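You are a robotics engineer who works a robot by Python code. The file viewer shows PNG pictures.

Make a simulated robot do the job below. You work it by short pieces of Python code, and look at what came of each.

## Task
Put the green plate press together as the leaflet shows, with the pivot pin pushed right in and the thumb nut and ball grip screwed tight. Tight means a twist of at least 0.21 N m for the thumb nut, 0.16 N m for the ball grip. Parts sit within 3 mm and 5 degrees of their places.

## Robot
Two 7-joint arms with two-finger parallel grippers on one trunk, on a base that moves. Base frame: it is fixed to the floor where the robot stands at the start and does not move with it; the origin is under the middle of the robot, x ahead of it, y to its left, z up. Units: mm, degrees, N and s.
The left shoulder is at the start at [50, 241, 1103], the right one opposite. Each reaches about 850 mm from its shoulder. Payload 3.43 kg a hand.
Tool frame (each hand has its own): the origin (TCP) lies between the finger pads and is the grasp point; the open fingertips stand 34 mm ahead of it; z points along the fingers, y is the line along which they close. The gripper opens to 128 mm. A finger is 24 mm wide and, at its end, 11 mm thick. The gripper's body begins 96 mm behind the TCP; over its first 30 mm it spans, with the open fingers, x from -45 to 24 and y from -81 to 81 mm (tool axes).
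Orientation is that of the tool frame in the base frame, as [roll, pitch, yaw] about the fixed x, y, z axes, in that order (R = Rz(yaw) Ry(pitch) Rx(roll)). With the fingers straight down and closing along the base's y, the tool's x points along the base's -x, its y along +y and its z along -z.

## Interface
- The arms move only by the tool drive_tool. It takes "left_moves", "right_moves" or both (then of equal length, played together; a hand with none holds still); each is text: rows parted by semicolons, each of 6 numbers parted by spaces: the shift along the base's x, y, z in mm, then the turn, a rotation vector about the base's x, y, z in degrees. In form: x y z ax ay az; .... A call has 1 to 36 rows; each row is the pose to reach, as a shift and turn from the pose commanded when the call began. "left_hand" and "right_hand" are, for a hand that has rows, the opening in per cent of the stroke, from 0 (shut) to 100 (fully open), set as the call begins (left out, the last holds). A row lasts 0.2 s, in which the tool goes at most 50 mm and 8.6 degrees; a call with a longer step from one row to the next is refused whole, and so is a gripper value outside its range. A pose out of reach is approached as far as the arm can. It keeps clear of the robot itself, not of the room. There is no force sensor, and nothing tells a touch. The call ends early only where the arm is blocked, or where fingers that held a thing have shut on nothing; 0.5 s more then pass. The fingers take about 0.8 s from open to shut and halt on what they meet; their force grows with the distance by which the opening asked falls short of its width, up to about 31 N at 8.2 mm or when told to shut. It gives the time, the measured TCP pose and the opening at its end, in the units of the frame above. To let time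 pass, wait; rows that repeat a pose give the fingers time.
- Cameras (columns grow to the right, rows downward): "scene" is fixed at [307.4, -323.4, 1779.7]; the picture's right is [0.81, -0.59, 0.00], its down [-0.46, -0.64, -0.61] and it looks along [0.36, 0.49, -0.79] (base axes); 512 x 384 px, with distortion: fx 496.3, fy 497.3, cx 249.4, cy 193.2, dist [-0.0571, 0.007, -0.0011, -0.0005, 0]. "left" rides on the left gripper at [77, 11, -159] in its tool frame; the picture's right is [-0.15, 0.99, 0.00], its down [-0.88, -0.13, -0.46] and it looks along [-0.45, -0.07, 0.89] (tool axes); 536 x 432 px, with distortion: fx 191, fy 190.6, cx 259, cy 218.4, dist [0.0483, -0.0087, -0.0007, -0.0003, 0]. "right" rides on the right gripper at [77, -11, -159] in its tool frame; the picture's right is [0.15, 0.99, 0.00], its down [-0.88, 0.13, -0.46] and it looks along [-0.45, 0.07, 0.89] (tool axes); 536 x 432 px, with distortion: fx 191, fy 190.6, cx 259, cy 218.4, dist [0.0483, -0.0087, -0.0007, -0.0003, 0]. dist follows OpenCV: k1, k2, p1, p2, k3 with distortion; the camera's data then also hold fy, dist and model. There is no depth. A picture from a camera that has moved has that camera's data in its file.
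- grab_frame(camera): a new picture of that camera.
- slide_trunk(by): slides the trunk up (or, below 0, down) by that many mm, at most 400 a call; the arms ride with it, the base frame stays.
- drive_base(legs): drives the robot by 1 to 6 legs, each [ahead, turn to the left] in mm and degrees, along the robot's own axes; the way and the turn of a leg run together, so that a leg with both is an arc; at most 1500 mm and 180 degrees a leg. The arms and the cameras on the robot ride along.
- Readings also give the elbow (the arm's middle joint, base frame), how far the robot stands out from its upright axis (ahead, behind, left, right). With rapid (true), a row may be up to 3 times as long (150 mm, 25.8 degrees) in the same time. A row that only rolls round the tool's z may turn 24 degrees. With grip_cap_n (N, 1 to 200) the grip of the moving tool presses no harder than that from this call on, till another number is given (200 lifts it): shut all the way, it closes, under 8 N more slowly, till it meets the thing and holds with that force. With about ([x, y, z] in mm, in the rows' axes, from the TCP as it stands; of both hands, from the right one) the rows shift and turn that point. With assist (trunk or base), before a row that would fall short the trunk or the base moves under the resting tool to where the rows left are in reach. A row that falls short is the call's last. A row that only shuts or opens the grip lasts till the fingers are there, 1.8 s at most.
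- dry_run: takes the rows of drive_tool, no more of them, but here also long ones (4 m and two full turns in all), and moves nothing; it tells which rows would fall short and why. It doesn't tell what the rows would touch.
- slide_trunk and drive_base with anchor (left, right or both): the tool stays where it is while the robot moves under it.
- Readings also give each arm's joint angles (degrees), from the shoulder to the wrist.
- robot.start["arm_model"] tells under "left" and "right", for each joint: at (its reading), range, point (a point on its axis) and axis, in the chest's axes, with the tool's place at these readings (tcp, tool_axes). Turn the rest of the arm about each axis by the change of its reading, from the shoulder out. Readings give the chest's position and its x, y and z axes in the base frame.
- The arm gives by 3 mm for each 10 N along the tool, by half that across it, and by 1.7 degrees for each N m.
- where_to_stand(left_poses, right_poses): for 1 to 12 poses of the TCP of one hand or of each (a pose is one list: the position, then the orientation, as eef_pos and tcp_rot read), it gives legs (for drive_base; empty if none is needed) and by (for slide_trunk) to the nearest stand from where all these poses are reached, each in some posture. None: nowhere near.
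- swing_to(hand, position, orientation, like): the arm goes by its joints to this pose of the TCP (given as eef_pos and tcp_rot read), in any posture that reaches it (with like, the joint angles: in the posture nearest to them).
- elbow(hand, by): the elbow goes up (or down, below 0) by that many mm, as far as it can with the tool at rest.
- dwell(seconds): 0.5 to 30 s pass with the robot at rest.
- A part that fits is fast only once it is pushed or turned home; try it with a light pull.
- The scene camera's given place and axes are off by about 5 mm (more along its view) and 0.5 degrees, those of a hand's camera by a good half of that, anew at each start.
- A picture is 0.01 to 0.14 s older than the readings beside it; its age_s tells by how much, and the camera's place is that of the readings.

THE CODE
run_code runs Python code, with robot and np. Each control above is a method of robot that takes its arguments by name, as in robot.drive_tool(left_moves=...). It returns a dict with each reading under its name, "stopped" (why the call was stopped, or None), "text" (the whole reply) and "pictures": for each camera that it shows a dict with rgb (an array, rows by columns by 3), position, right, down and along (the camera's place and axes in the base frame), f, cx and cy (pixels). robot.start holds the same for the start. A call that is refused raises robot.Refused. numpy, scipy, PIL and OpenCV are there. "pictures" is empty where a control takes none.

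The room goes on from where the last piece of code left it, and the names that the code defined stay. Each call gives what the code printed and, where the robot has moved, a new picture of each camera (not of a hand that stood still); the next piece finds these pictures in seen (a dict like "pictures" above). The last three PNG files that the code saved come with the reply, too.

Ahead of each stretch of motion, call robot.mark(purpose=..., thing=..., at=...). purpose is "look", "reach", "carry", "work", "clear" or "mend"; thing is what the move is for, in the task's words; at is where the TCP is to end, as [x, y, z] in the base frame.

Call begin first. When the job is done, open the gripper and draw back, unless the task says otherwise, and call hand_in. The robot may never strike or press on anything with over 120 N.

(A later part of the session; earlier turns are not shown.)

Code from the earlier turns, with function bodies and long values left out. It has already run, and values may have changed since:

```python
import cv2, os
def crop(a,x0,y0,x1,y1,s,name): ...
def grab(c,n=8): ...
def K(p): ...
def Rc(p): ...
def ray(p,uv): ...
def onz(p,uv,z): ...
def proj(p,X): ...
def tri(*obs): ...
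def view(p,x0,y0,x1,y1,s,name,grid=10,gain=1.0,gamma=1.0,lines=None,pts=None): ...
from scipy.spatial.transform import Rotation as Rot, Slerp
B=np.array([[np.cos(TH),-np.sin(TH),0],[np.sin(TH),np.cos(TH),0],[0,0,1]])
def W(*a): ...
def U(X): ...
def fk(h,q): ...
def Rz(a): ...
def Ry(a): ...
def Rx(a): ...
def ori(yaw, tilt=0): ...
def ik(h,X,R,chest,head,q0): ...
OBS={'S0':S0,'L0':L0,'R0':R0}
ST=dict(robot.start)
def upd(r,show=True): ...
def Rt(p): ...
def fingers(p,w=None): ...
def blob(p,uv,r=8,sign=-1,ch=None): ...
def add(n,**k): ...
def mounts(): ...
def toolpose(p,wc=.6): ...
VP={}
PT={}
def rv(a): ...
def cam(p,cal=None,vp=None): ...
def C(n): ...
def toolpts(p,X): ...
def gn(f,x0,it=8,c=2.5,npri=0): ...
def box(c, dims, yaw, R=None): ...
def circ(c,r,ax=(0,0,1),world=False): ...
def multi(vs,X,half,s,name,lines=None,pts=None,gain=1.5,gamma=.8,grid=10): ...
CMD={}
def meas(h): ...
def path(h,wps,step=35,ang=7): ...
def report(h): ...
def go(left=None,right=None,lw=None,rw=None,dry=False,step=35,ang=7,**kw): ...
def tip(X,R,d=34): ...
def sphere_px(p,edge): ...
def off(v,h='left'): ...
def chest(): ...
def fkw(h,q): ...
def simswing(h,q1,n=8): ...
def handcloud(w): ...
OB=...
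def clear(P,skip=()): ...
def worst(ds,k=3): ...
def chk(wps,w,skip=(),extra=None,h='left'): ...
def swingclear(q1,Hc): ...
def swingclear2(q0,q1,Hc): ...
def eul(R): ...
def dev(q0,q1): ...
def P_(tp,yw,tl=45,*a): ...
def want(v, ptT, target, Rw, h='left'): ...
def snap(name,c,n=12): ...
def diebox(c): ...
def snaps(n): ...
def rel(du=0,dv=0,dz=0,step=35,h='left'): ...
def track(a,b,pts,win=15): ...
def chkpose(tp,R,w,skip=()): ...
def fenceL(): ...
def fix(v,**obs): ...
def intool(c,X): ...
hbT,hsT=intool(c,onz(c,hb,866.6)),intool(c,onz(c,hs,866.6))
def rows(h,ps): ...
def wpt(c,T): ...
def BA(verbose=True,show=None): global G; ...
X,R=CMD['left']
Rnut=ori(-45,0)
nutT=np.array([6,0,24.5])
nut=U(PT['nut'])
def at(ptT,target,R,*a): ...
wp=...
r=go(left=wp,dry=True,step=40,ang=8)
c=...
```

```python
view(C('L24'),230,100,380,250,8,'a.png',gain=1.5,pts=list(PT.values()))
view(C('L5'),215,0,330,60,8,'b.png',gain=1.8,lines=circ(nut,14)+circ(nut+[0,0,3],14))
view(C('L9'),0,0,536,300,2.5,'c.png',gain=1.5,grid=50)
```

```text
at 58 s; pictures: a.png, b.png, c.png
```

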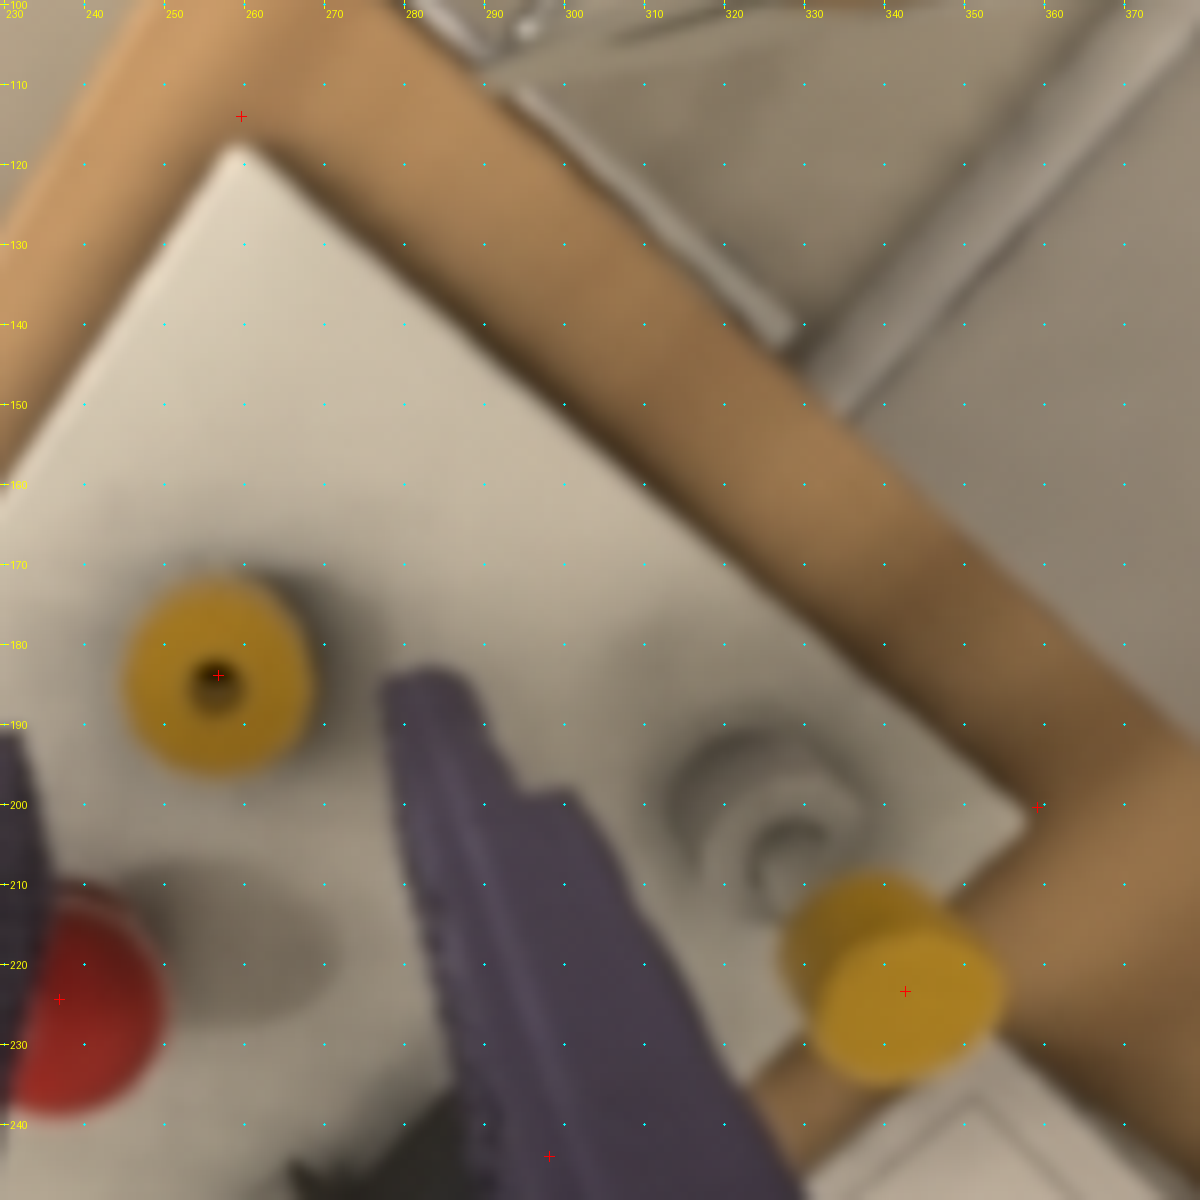

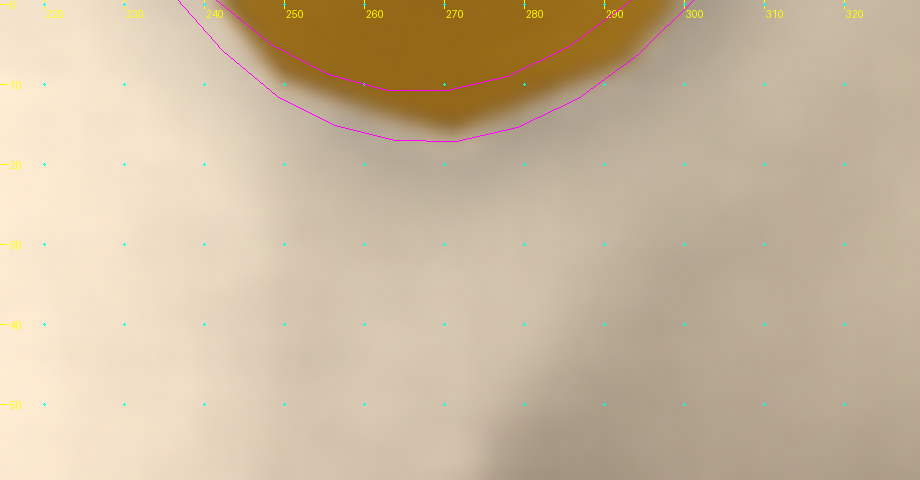

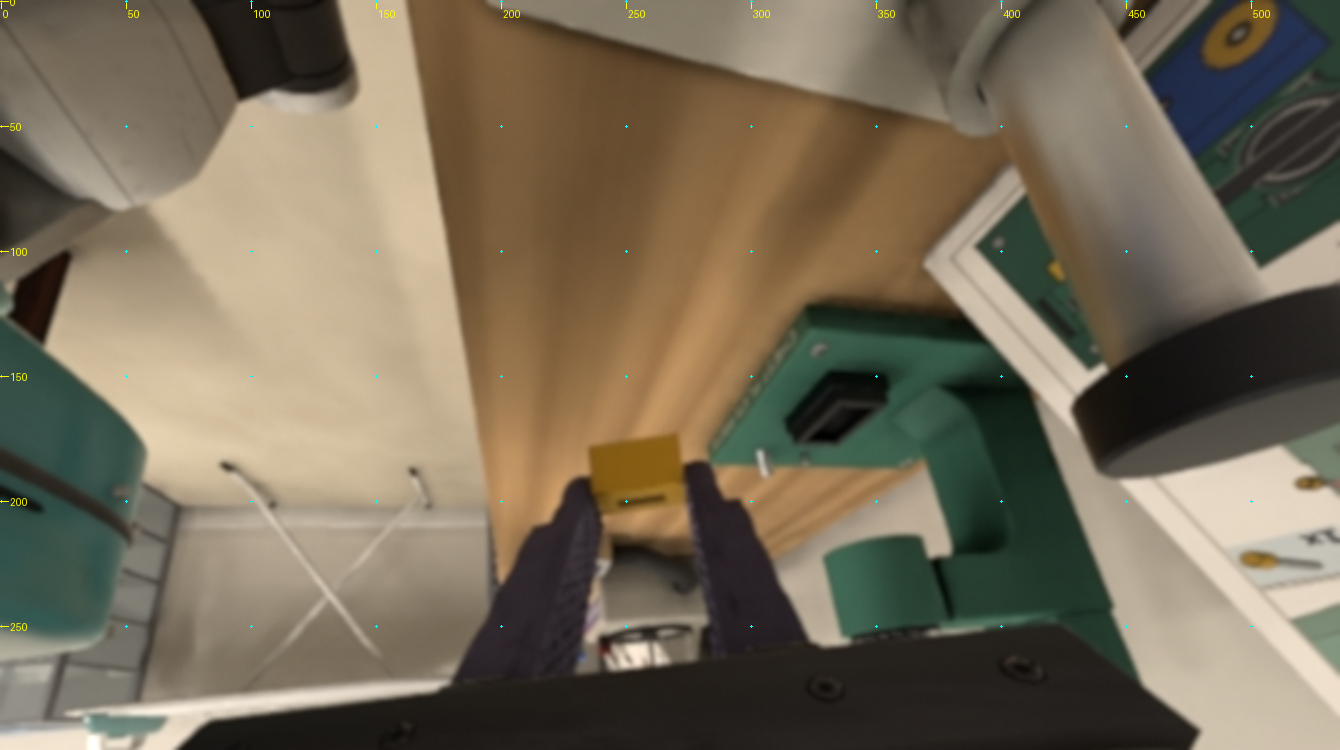

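```python
add('nut',L24=(256.6,185.4));add('pintop',L24=(343.3,225.3));add('trayFL',L24=(259,116.3));add('trayBL',L24=(359,202.3))
c=C('L24');nut=U(onz(c,(256.6,185.4),878));print(nut)
X,R=want('L24',nutT,nut,Rnut)
go(left=[(X+[0,0,8],R,20),(X,R,8)])
snap('L25','left')
go(left=[(X,R)],lw=0)
snap('L26','left');off('L26');c=C('L26')
multi(['L25','L26'],nut,30,11,'a.png',lines=circ(wpt(c,nutT),14),pts=[W(wpt(c,nutT))],gain=1.5)
```

```text
[527.25 208.32 878.  ]
left at [531.1 206.7 903.7] err [-0.9  1.6  1.5] rot err [-0.05 -0.03  0.07] w 44.4 q [83.4, 91.5, -76.7, 111.0, 92.5, -96.2, -23.6] elbow [ 246.  296. 1105.] chest [241.0, -181.7, 1103.1] t 59.1
 None ["left joints allow a turn about the tool's z of: [140.0, -190.0]"]
left at [531.  206.5 903.9] err [-1.   1.4  1.7] rot err [ 0.03 -0.1  -0.03] w 27.1 q [83.4, 91.5, -76.7, 111.1, 92.5, -96.2, -23.6] elbow [ 246.  296. 1105.] chest [241.0, -181.8, 1103.1] t 60.1
 None ["left joints allow a turn about the tool's z of: [140.0, -190.0]"]
L26 true-cmd [-0.8   1.18  1.66] [ 0.02 -0.05  0.03]
at 60 s; pictures: scene, left, a.png
```

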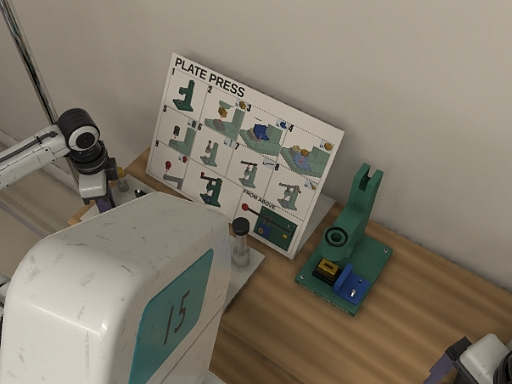

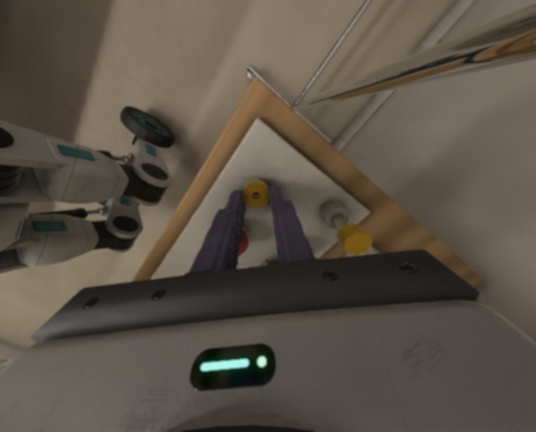

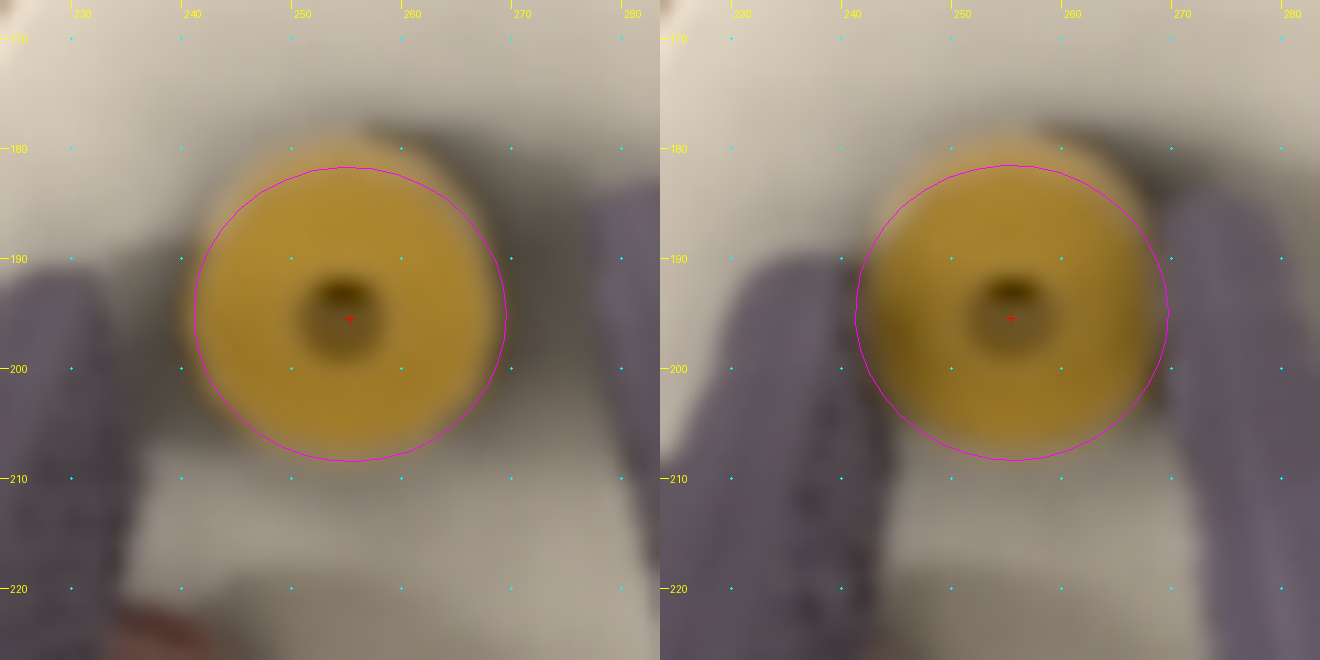

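```python
nutT=intool(c,onz(c,(255.4,195.3),878));print(nutT)
stud=np.array([663.4,-331,887.6])
def chk2(X,R,w,skip=()): return worst([clear(X+handcloud(w)@R.T,skip)],4)
for yw in range(-40,-141,-10): print(yw,chk2(*at((6,0,27),(663.4,-331,891.5),ori(yw)),34,('base','bench')))
ncloud=nutT+np.array([(14*np.cos(t),14*np.sin(t),17) for t in np.arange(0,6.2,.5)])
wp=[rel(0,0,50,30),at(nutT,(520,100,965),Rnut),at(nutT,(520,-170,965),Rnut),at(nutT,(600,-330,945),Rnut),at(nutT,(655,-335,925),Rnut,25),at(nutT,(663.4,-331,912),Rnut,10)]
chk(wp,27.1,skip=('nut',),extra=ncloud)
r=go(left=wp+[at(nutT,(663.4,-331,890),ori(-130))],dry=True,step=40)
```

```text
[ 5.64 -0.16 25.86]
-40 [('fwall', 0.7), ('head', 3.5), ('neck', 6.5), ('die', 15.7)]
-50 [('fwall', 3.4), ('head', 3.8), ('neck', 6.5), ('die', 18.4)]
-60 [('neck', 6.5), ('fwall', 6.8), ('head', 10.3), ('die', 21.8)]
-70 [('neck', 7.2), ('fwall', 10.8), ('head', 16.7), ('col', 21.6)]
-80 [('fwall', 15.2), ('neck', 16.4), ('col', 21.2), ('head', 21.4)]
-90 [('fwall', 20.0), ('head', 24.3), ('neck', 28.7), ('col', 29.9)]
-100 [('fwall', 17.1), ('head', 25.3), ('neck', 30.2), ('die', 33.4)]
-110 [('fwall', 13.9), ('head', 24.3), ('neck', 30.3), ('die', 30.5)]
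-120 [('fwall', 8.9), ('col', 19.6), ('head', 21.4), ('die', 26.3)]
-130 [('fwall', 4.0), ('col', 9.5), ('head', 16.6), ('die', 21.5)]
-140 [('fwall', 0.7), ('col', 8.9), ('head', 10.2), ('die', 17.2)]
clearance [('fwall', 4.5), ('bench', 6.9), ('ball', 8.6), ('head', 13.2)]
35 rows: every row is in reach
at 60 s; pictures: scene
```

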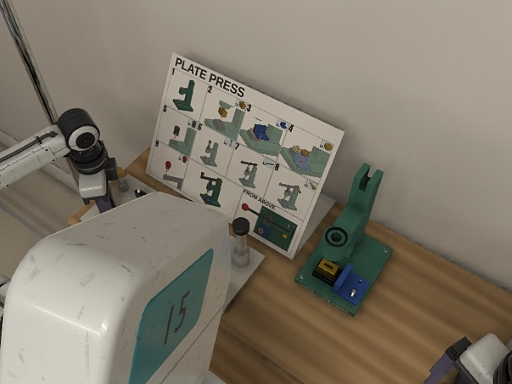

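```python
Rnut=ori(-48)
wp=[rel(0,0,50,30),at(nutT,(520,100,965),Rnut),at(nutT,(520,-170,965),Rnut),at(nutT,(600,-330,945),Rnut),at(nutT,(655,-335,925),Rnut,25),at(nutT,(663.4,-331,912),Rnut,8)]
robot.mark(purpose='carry',thing='thumb nut',at=at(nutT,(663.4,-331,902),Rnut)[0].round(1).tolist())
OB.pop('nut')
go(left=wp,step=40)
c=snaps(27);print(wpt(c,nutT))
view(c,150,100,380,270,6,'a.png',gain=1.8,gamma=.8,pts=[PT[n] for n in('screwFL','screwBR','baseFRb','baseFLb','studtop','doweltop','nestbFL','leafBR','trayBR')])
multi(['R27','S27'],(663,-331,895),26,12,'b.png',gain=2,gamma=.7,lines=circ((663.4,-331,912),14)+circ((663.4,-331,895),14))
```

```text
left at [ 667.7 -335.1  936.2] err [ 0.4 -0.  -1.7] rot err [-0.07  0.07 -0.1 ] w 27.1 q [97.3, -5.1, -87.5, 58.1, 95.3, -95.3, 17.5] elbow [ 527.  -72. 1142.] chest [241.1, -181.8, 1102.5] t 64.9
 None ["left joints allow a turn about the tool's z of: [190.0, -150.0]"]
L27 true-cmd [ 0.67  0.09 -1.  ] [-0.14  0.03 -0.13]
[ 664.06 -330.96  911.  ]
at 65 s; pictures: scene, left, a.png, b.png
```

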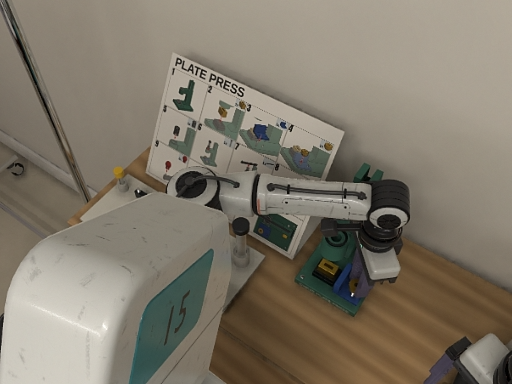

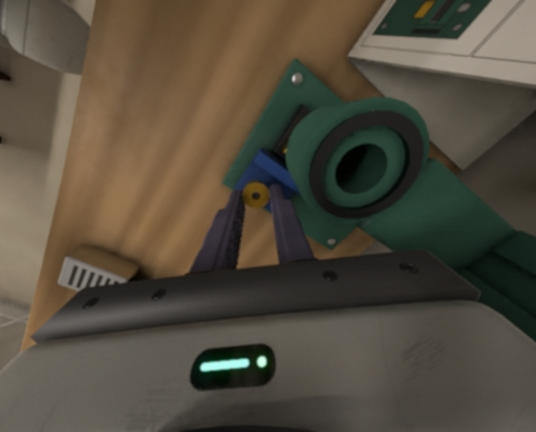

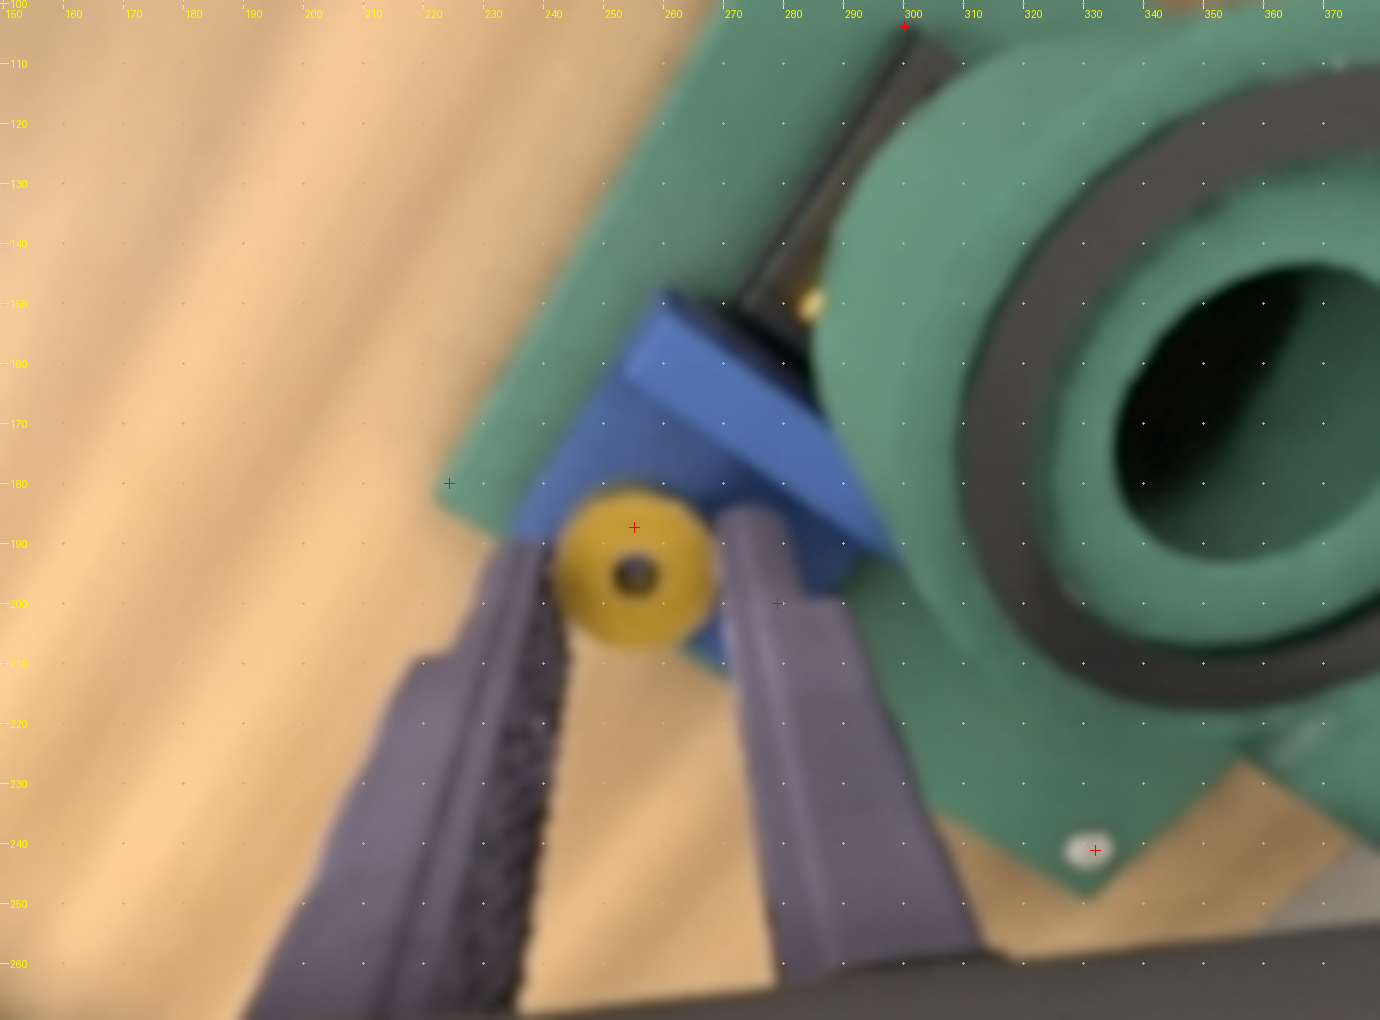

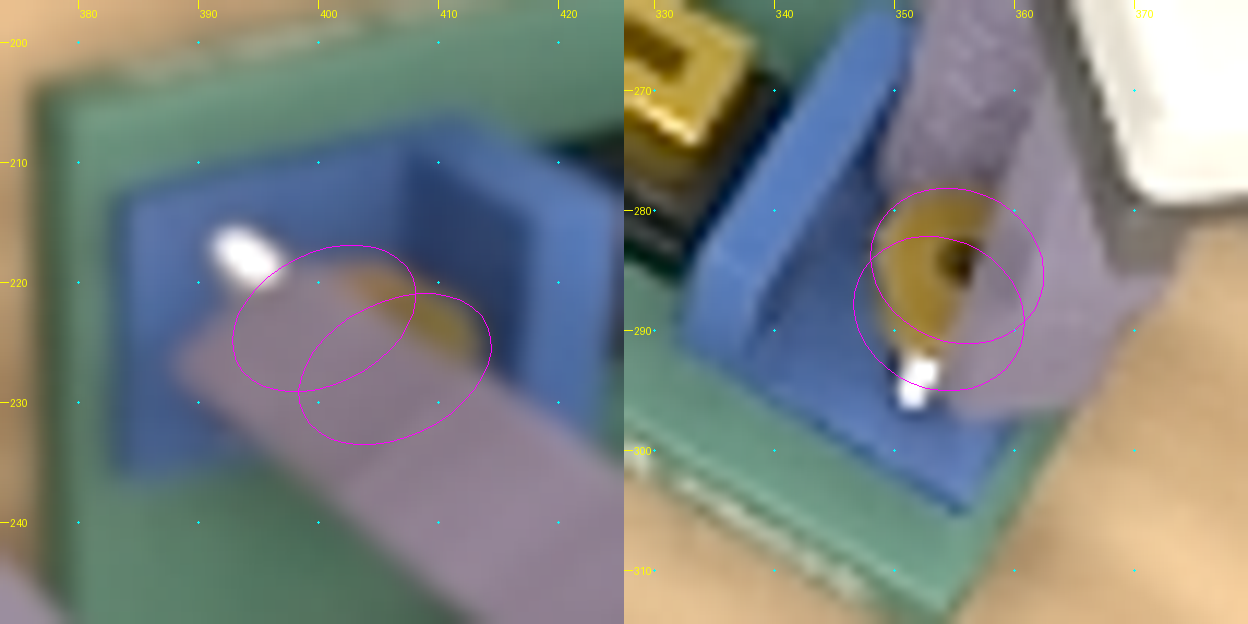

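```python
sFL=blob(L27,(297,78),9,1);sBR=blob(L27,(331,241),7,1);print(sFL,sBR,proj(c,[PT['screwFL'],PT['screwBR']]))
c=fix('L27',screwFL=sFL,screwBR=sBR);print(wpt(c,nutT))
def fitcirc(P):
    A=np.c_[2*P[:,:2],np.ones(len(P))];s=np.linalg.lstsq(A,(P[:,:2]**2).sum(1),rcond=None)[0];r=np.sqrt(s[2]+s[0]**2+s[1]**2);return s[:2],r,np.std(np.hypot(*(P[:,:2]-s[:2]).T))
from scipy.ndimage import map_coordinates,gaussian_filter1d
def edgecirc(c,cen,r,dr=2,sign=1,ch=None,angs=None):
    a=c['rgb'].mean(2) if ch is None else ch(c['rgb']);P=[]
    for t in np.radians(np.arange(0,360,10) if angs is None else angs):
        rr=np.linspace(r-dr,r+dr,61);X=np.array(cen)+np.outer(rr,[np.cos(t),np.sin(t),0]);uv=proj(c,X@B.T)
        g=sign*gaussian_filter1d(map_coordinates(a,[uv[:,1],uv[:,0]],order=1),3,order=1);P.append(X[g.argmax()])
    return fitcirc(np.array(P))
for z in(1007,1009.7,1012): print(z,edgecirc(c,(676,-265,z),8.8,2.5))
view(c,270,50,460,240,6,'a.png',gain=1.8,gamma=.8,lines=circ((676,-264.9,1009.7),9)+circ((676,-264.9,1011.5),20)+circ((676,-264.9,1011.5),15),pts=[PT['screwFL']])
```

```text
(np.float64(293.64), np.float64(77.89)) (np.float64(330.86), np.float64(241.21)) [[297.51  78.3 ]
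 [332.06 241.27]]
L27 fix [ 2.18  1.2  -0.14] [-0.01  0.01  0.08] res [ 1.1  0.1 -0.5 -0.1]
[ 666.25 -329.74  910.86]
1007 (array([ 676.47, -264.98]), np.float64(8.890131716770803), np.float64(1.2538031724508312))
1009.7 (array([ 676.97, -264.46]), np.float64(10.044006047518113), np.float64(0.10975582501851867))
1012 (array([ 675.78, -264.59]), np.float64(9.83811578675755), np.float64(0.05527758409223152))
at 65 s; pictures: a.png
```

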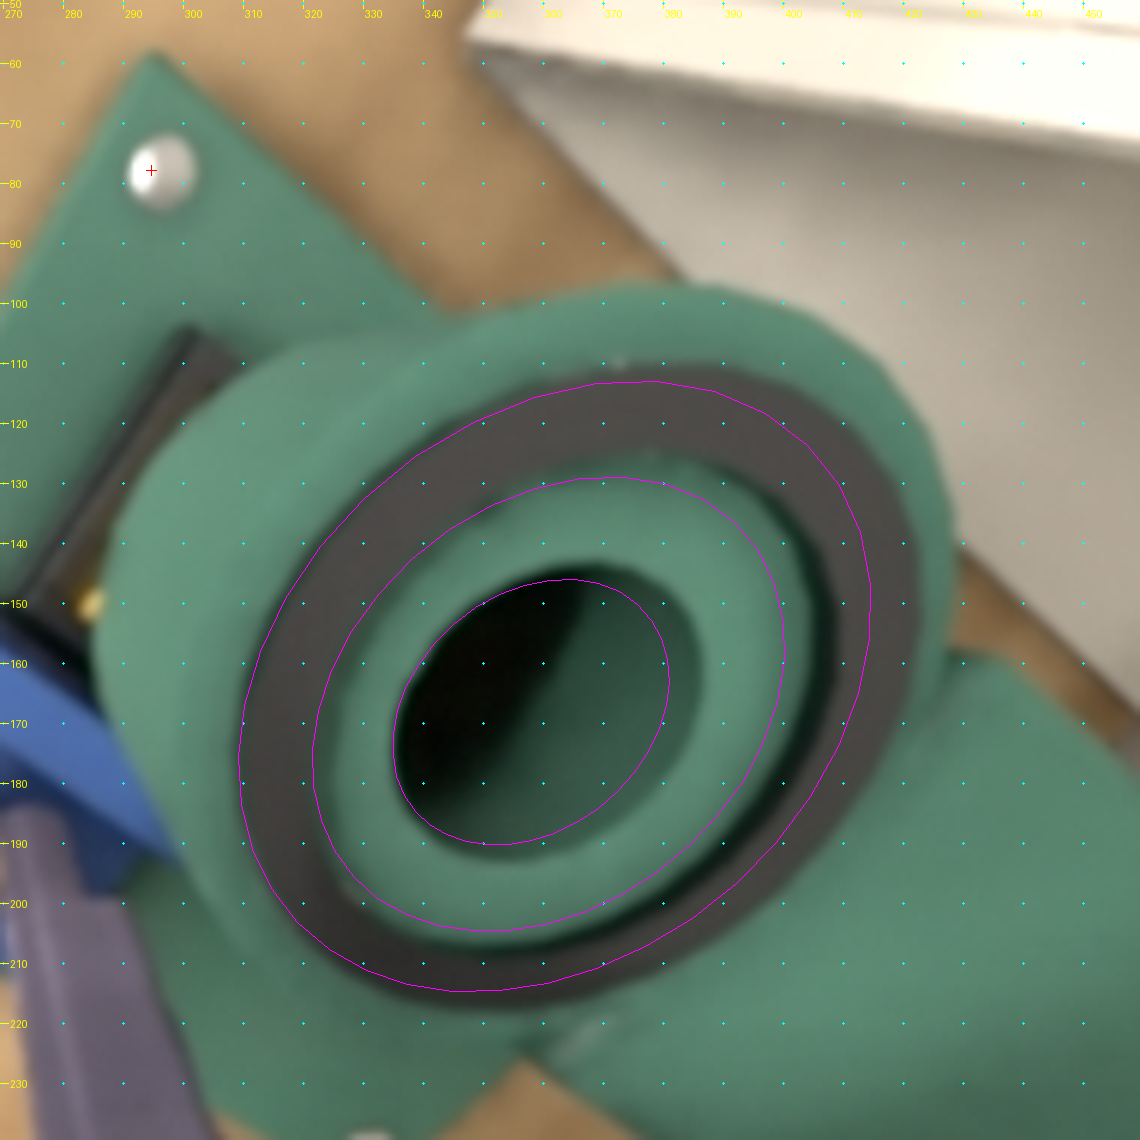

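```python
c=fix('L27',screwFL=(296.4,78),screwBR=sBR);print(wpt(c,nutT));print(edgecirc(c,(676,-265,1009.7),10,2.5))
X,R=want('L27',nutT,(663.7,-330.9,906.5),Rnut)
go(left=[(X,R)])
c=snaps(28)
def autofix(v,ref,names):
    p0=proj(C(ref),[PT[n] for n in names]);VP.pop(v,None);p1=proj(C(v),[PT[n] for n in names])
    g=lambda p:np.clip(p['rgb'].mean(2)*110/np.median(p['rgb'][:250].mean(2)),0,255).astype(np.uint8)
    q,st,er=cv2.calcOpticalFlowPyrLK(g(OBS[ref]),g(OBS[v]),np.float32(p0).reshape(-1,1,2),np.float32(p1).reshape(-1,1,2),winSize=(15,15),maxLevel=0,criteria=(3,50,.001),flags=cv2.OPTFLOW_USE_INITIAL_FLOW)
    return fix(v,**{n:tuple(x) for n,x in zip(names,q[:,0])})
c=autofix('L28','L27',['screwFL','screwBR','baseFRb']);print(wpt(c,nutT))
multi(['L28','R28','S28'],(663,-331,895),22,12,'b.png',gain=2,gamma=.7,lines=circ((663.4,-331,906.5),14)+circ((663.4,-331,906.5),4))
```

```text
L27 fix [0.98 0.44 0.11] [-0.01 -0.01 -0.02] res [-0.   0.1  0.4 -0.1]
[ 665.04 -330.52  911.1 ]
(array([ 675.87, -265.11]), np.float64(10.151315839632947), np.float64(0.05712729100104741))
left at [ 667.5 -336.8  932.1] err [ 1.6 -1.3 -1.2] rot err [-0.28  0.02 -0.21] w 27.1 q [96.9, -5.1, -87.6, 58.7, 95.0, -94.9, 17.9] elbow [ 528.  -69. 1141.] chest [241.0, -181.8, 1102.5] t 65.6
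 None ["left joints allow a turn about the tool's z of: [190.0, -150.0]"]
L28 true-cmd [ 2.19 -1.44 -0.71] [-0.26  0.   -0.23]
L28 fix [-1.03  0.8   0.27] [0.   0.02 0.01] res [ 0.1 -0.4 -0.3  0.1  0.1  0.1]
[ 663.22 -332.11  906.95]
at 66 s; pictures: scene, left, b.png
```

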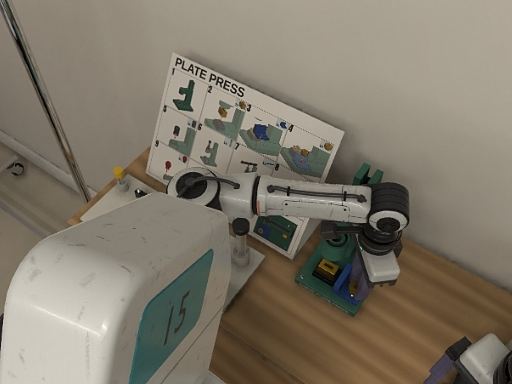

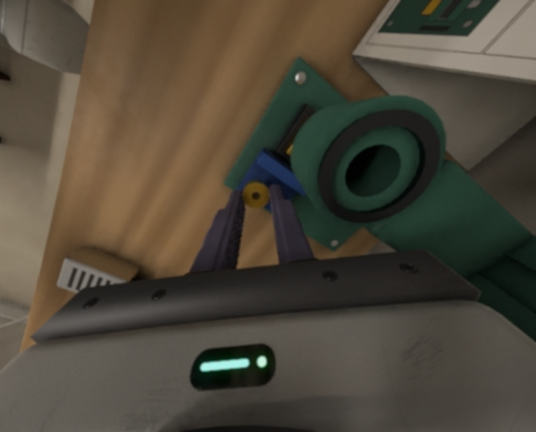

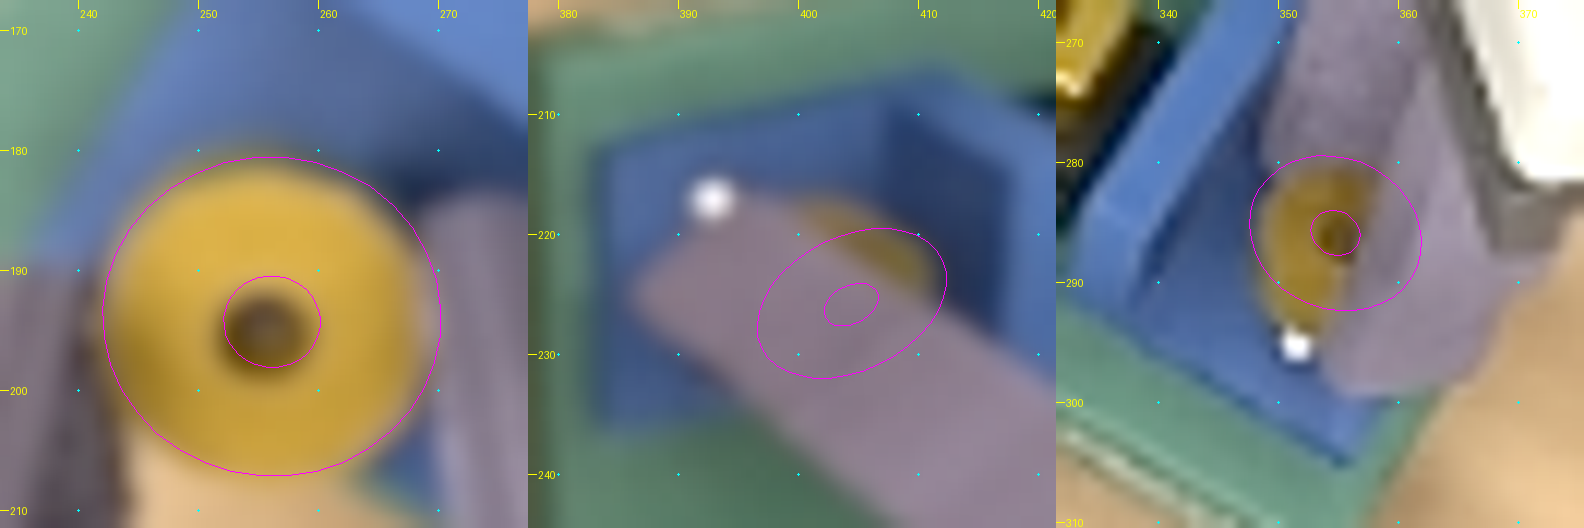

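```python
X,R=CMD['left']
go(left=[(X+W(.3,1.1,-.5),R),(X+W(.3,1.1,-8),R,2.5)])
c=snaps(29);c=autofix('L29','L27',['screwFL','screwBR','baseFRb']);print(wpt(c,nutT));off('L29')
multi(['L29','R29','S29'],(663,-331,890),22,12,'b.png',gain=2,gamma=.7,lines=circ((663.4,-331,wpt(c,nutT)[2]),4))
```

```text
left at [ 666.7 -333.7  924.7] err [ 0.5  0.7 -0.6] rot err [-0.34  0.1  -0.11] w 27.1 q [96.2, -4.6, -87.8, 59.3, 94.6, -94.4, 18.0] elbow [ 527.  -65. 1134.] chest [240.9, -181.9, 1102.5] t 66.6
 None ["left joints allow a turn about the tool's z of: [190.0, -150.0]"]
L29 true-cmd [ 0.51 -0.54  0.92] [-0.41  0.14 -0.21]
L29 fix [ 0.42  0.98 -0.18] [-0.01  0.01  0.03] res [ 0.1 -0.  -0.2  0.1  0.2 -0.2]
[ 663.25 -330.    900.12]
L29 true-cmd [0.93 0.44 0.74] [-0.39  0.13 -0.24]
at 67 s; pictures: scene, left, b.png
```

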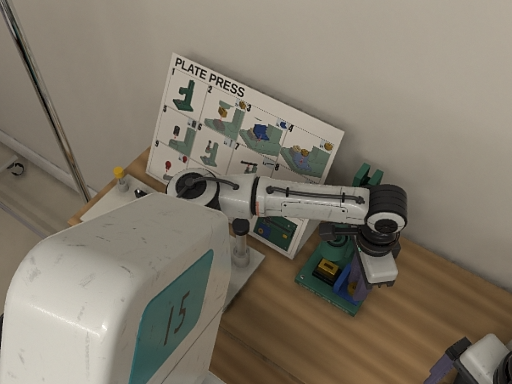

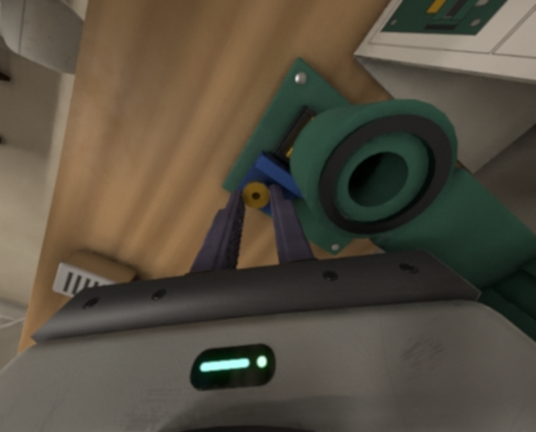

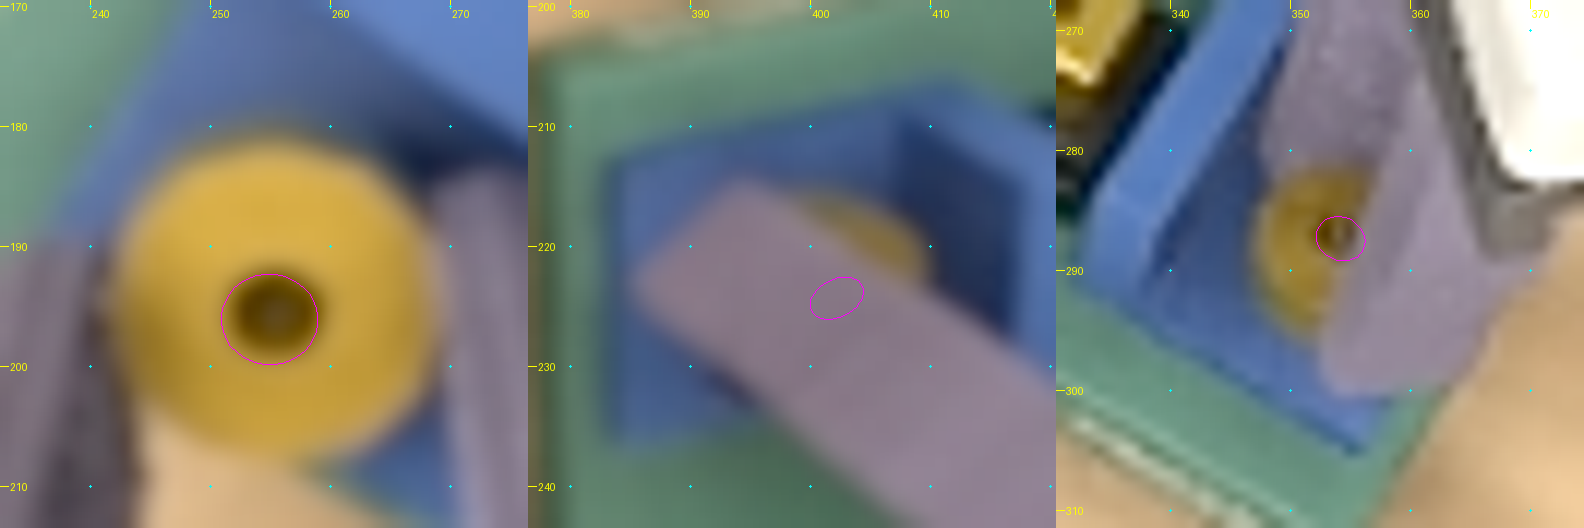

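```python
def holefix(v,show=True,angs=None):
    for it in range(5):
        c=C(v);cen,r,sd=edgecirc(c,(675.9,-265.1,1009.7),10.15,2.5 if it<2 else 1.2,angs=angs)
        cp=U(c['position']);P=np.r_[cen,1009.7];new=np.array([675.9,-265.1,1009.7])+(cp-P)*10.15/r
        vp=VP.get(v,np.zeros(6)).copy();vp[:3]+=W(new-cp);VP[v]=vp
    c=C(v)
    if show: print(v,'nut top',wpt(c,nutT),'sd %.2f'%sd,'err',U(c['tcp']-OBS[v]['cmd'][0]))
    return c
for v in('L27','L28','L29'):holefix(v)
go(left=[rel(0.1,-.6,-3.5,1.8)])
snap('L30','left');c=holefix('L30')
```

```text
L27 nut top [ 665.03 -330.51  911.1 ] sd 0.08 err [ 1.63  0.54 -0.89]
L28 nut top [ 663.08 -331.95  906.88] sd 0.07 err [ 1.02 -0.47 -0.5 ]
L29 nut top [ 663.23 -330.18  900.11] sd 0.06 err [0.92 0.26 0.73]
left at [ 666.1 -334.7  923.3] err [-0.3  0.3  1.5] rot err [-0.27  0.16  0.19] w 26.5 q [95.8, -4.8, -87.9, 59.2, 94.4, -94.3, 18.5] elbow [ 527.  -66. 1135.] chest [240.8, -181.9, 1102.6] t 67.5
 None ["left joints allow a turn about the tool's z of: [190.0, -150.0]"]
L30 nut top [ 663.07 -330.66  896.47] sd 0.04 err [0.7  0.35 0.57]
at 67 s; pictures: scene, left
```

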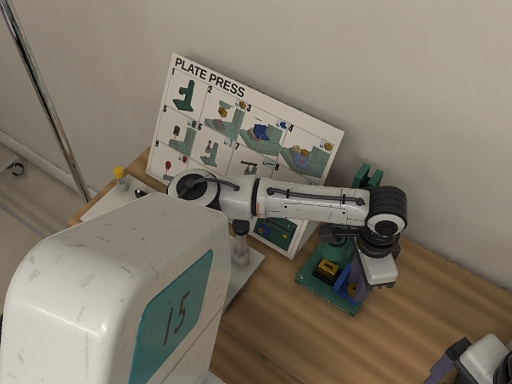

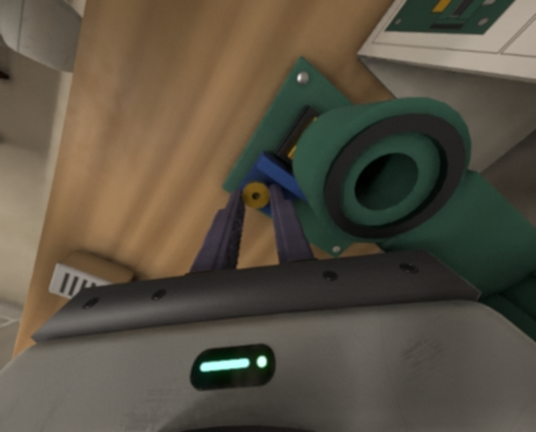

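```python
snap('S30','scene');snap('R30','right')
def yel(a): return a[...,0]-a[...,2]
for v in('L26','L27','L28','L29','L30'):
    c=C(v);t=wpt(c,nutT);e=edgecirc(c,t,3.8,2,1);print(v,blob(OBS[v],(255.4,195.3),7),e[0]-t[:2],e[1])
for v in('S27','S28','S29','S30'): print(v,blob(OBS[v],(354,287),3.5,-1,lambda a:a[...,0]))
multi(['L29','L30','S29','S30'],(663,-331,890),22,12,'b.png',gain=2,gamma=.7)
```

```text
L26 (np.float64(255.31), np.float64(194.63)) [ 0.18 -0.14] 3.9531013894601474
L27 (np.float64(255.37), np.float64(195.86)) [ 0.36 -0.32] 3.7368541494779146
L28 (np.float64(255.36), np.float64(195.69)) [ 0.32 -0.3 ] 3.735505237939917
L29 (np.float64(255.47), np.float64(195.62)) [ 0.29 -0.28] 3.7419046861556335
L30 (np.float64(255.03), np.float64(195.56)) [ 0.24 -0.16] 3.7539731439999513
S27 (np.float64(355.69), np.float64(284.23))
S28 (np.float64(355.44), np.float64(286.29))
S29 (np.float64(353.88), np.float64(286.91))
S30 (np.float64(353.98), np.float64(287.92))
at 67 s; pictures: b.png
```

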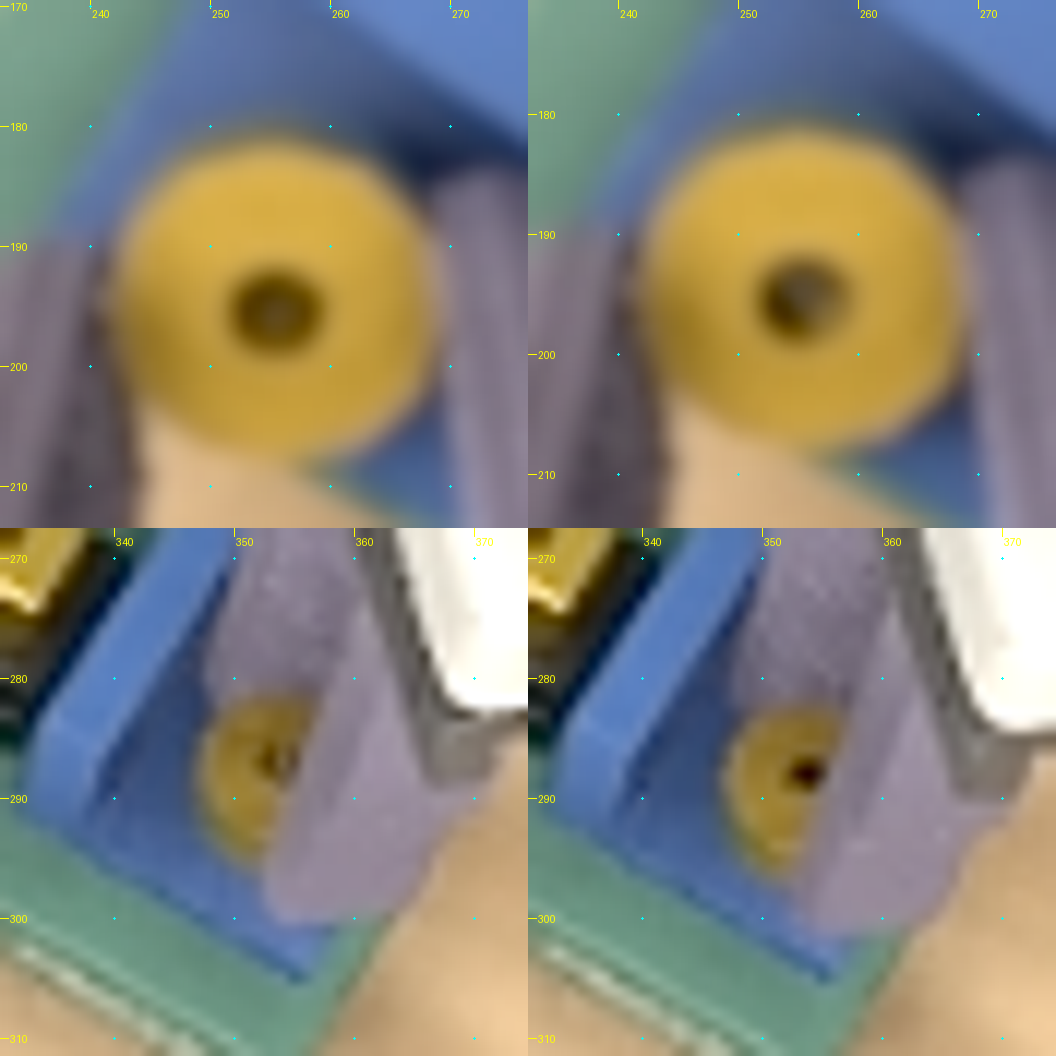

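```python
go(left=[rel(0.2,-.2,-2.5,1.3)])
snap('L31','left');c=holefix('L31');print(blob(L31,(255.4,195.3),7))
```

```text
left at [ 666.1 -334.7  923.3] err [-0.5  0.5  4. ] rot err [-0.2   0.23  0.29] w 26.5 q [95.7, -4.9, -87.9, 58.9, 94.4, -94.3, 18.4] elbow [ 530.  -67. 1135.] chest [240.8, -181.0, 1102.9] t 67.9
 None ["left joints allow a turn about the tool's z of: [190.0, -150.0]"]
L31 nut top [ 662.98 -330.64  896.4 ] sd 0.06 err [0.43 0.55 3.  ]
(np.float64(255.24), np.float64(195.73))
at 68 s; pictures: scene
```

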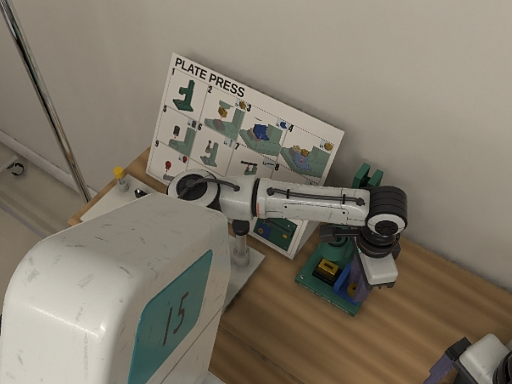

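```python
X,R=CMD['left'];piv=X+R@nutT;Rs=R.copy();print(U(piv))
def turn(a0,a1,z0,z1,stp=8.4):
    n=int(np.ceil(abs(a1-a0)/stp));out=[]
    for i in range(1,n+1):
        R=Rz(a0+(a1-a0)*i/n)@Rs;out.append((np.r_[piv[:2],z0+(z1-z0)*i/n]-R@nutT,R,50,30))
    return out
robot.mark(purpose='work',thing='thumb nut',at=turn(0,-80,piv[2],piv[2])[-1][0].round(1).tolist())
go(left=turn(0,-80,piv[2],piv[2]))
snap('L32','left');snap('S32','scene');c=holefix('L32')
view(c,0,0,536,300,2.5,'a.png',gain=1.8,gamma=.8,grid=50,lines=circ((675.9,-265.1,1009.7),10.15))
```

```text
[ 662.66 -331.08  893.4 ]
left at [ 659.5 -334.9  921. ] err [0.2 0.7 1.7] rot err [0.29 0.03 0.19] w 26.5 q [95.1, -4.5, -87.1, 61.1, 93.2, -94.9, -59.8] elbow [ 530.  -65. 1132.] chest [241.3, -181.1, 1102.6] t 70.3
 None ["left joints allow a turn about the tool's z of: [110.0, -230.0]"]
L32 nut top [ 664.5  -330.76  896.49] sd 0.04 err [1.92 0.17 3.08]
at 70 s; pictures: scene, left, a.png
```

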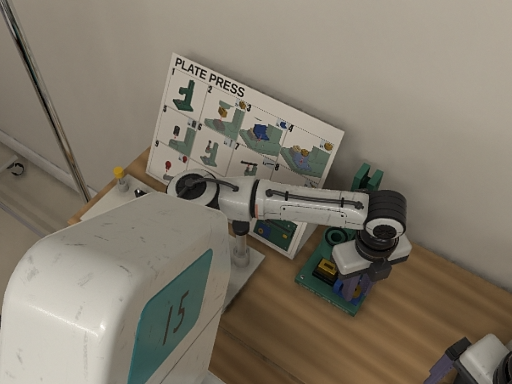

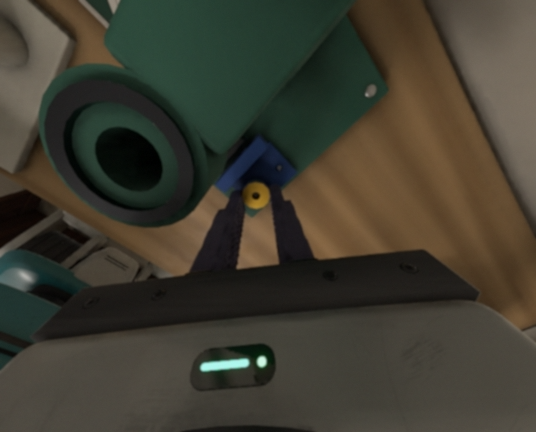

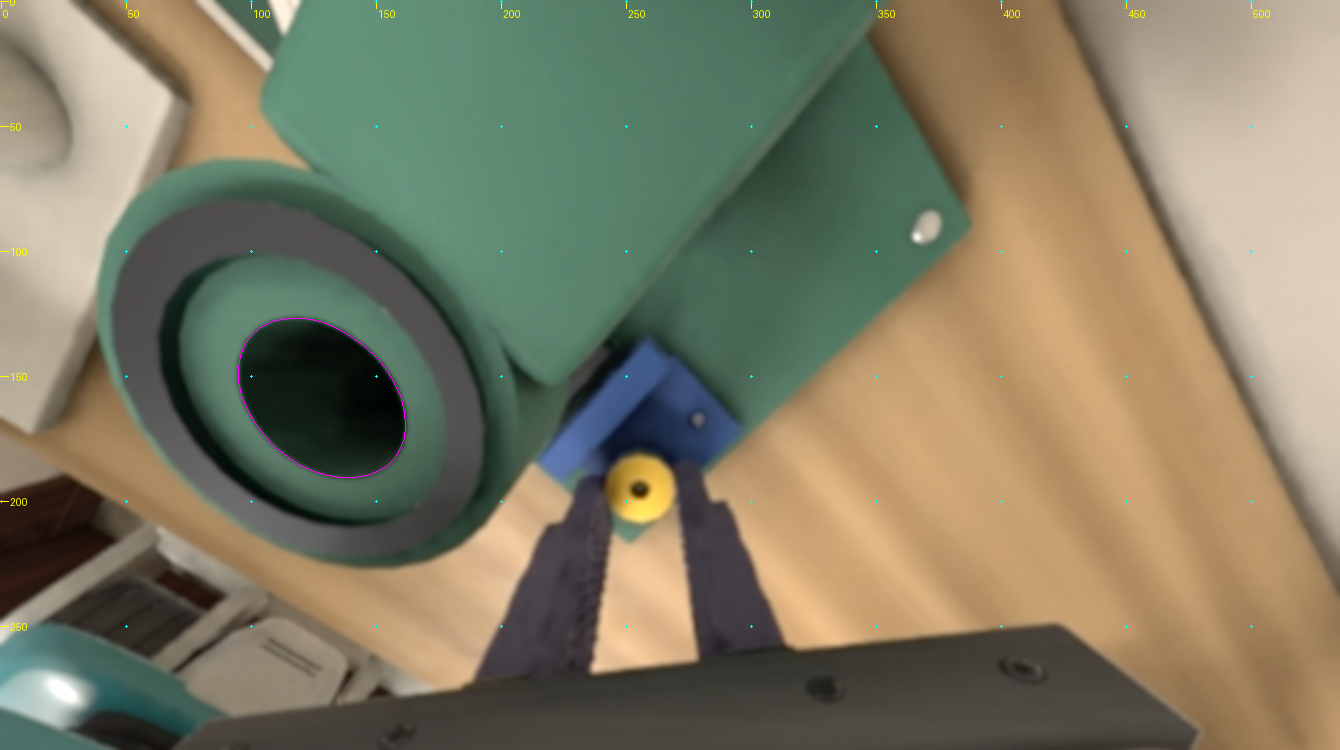

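```python
_report=report
def hold(h='left'): return (CMD[h][0],CMD[h][1])
def brief(h):
    X,R=meas(h);print('  err',U(X-CMD[h][0]).round(1),'rot',U(Rot.from_matrix(R@CMD[h][1].T).as_rotvec(degrees=True)),'w',ST[h+'_width'],'j7',ST[h+'_joint angles'][6],'t',ST['clock'])
def go(left=None,right=None,lw=None,rw=None,dry=False,step=35,ang=7,quiet=False,**kw):
    ps={h:path(h,w,step,ang) for h,w in(('left',left),('right',right)) if w is not None};n=max(map(len,ps.values()))
    for h in ps: ps[h]+=[ps[h][-1]]*(n-len(ps[h]))
    a={h+'_moves':rows(h,ps[h]) for h in ps}
    if dry:
        r=robot.dry_run(**a);print(n,'rows:',r['text']);return r
    if lw is not None:a['left_hand']=lw/1.28
    if rw is not None:a['right_hand']=rw/1.28
    r=robot.drive_tool(**a,**kw);upd(r,False)
    for h in ps: CMD[h]=ps[h][-1];(brief if quiet else report)(h)
    extra=[l for l in r['text'].split('\n') if l.split(':')[0] not in robot.start and 'allow a turn' not in l]
    if extra: print(extra)
    if r['stopped']: raise RuntimeError('STOPPED '+r['text'])
    return r
z0=piv[2]
def sn(v): return np.array(blob(OBS[v],(354,287.5),3.5,-1,lambda a:a[...,0]))
go(left=[rel(0,0,2)],lw=33.5,quiet=True)
go(left=turn(-80,0,z0+2,z0+2),quiet=True)
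snap('L33','left');holefix('L33');print(blob(L33,(255.4,195.3),7))
go(left=[hold()],lw=0,quiet=True)
snap('L34','left');holefix('L34');snap('S34','scene');print(blob(L34,(255.4,195.3),7),sn('S30'),sn('S34'))
go(left=[rel(0,0,-2)]+turn(0,-80,z0,z0),quiet=True)
snap('L35','left');holefix('L35');print(blob(L35,(255.4,195.3),7))
multi(['L31','L33','L34','L35'],(663,-331,896),22,12,'b.png',gain=2,gamma=.7)
```

```text
err [ 1.8  1.9 -0.4] rot [0.29 0.03 0.19] w 33.7 j7 -59.7 t 70.9
  err [ 0.6  0.9 -1. ] rot [0.15 0.   0.19] w 33.7 j7 18.6 t 73.3
L33 nut top [ 663.36 -330.91  895.44] sd 0.05 err [0.72 0.13 0.03]
(np.float64(254.74), np.float64(195.68))
  err [ 0.2  0.8 -0.9] rot [0.08 0.07 0.19] w 25.2 j7 18.6 t 74.1
L34 nut top [ 662.95 -331.03  895.47] sd 0.07 err [0.34 0.04 0.06]
(np.float64(255.35), np.float64(195.82)) [353.98 287.92] [353.55 288.59]
  err [0.2 0.6 1.7] rot [ 0.03 -0.14 -0.01] w 25.1 j7 -59.6 t 76.8
L35 nut top [ 664.34 -330.85  895.56] sd 0.05 err [1.62 0.2  2.15]
(np.float64(254.87), np.float64(195.41))
at 77 s; pictures: scene, b.png
```

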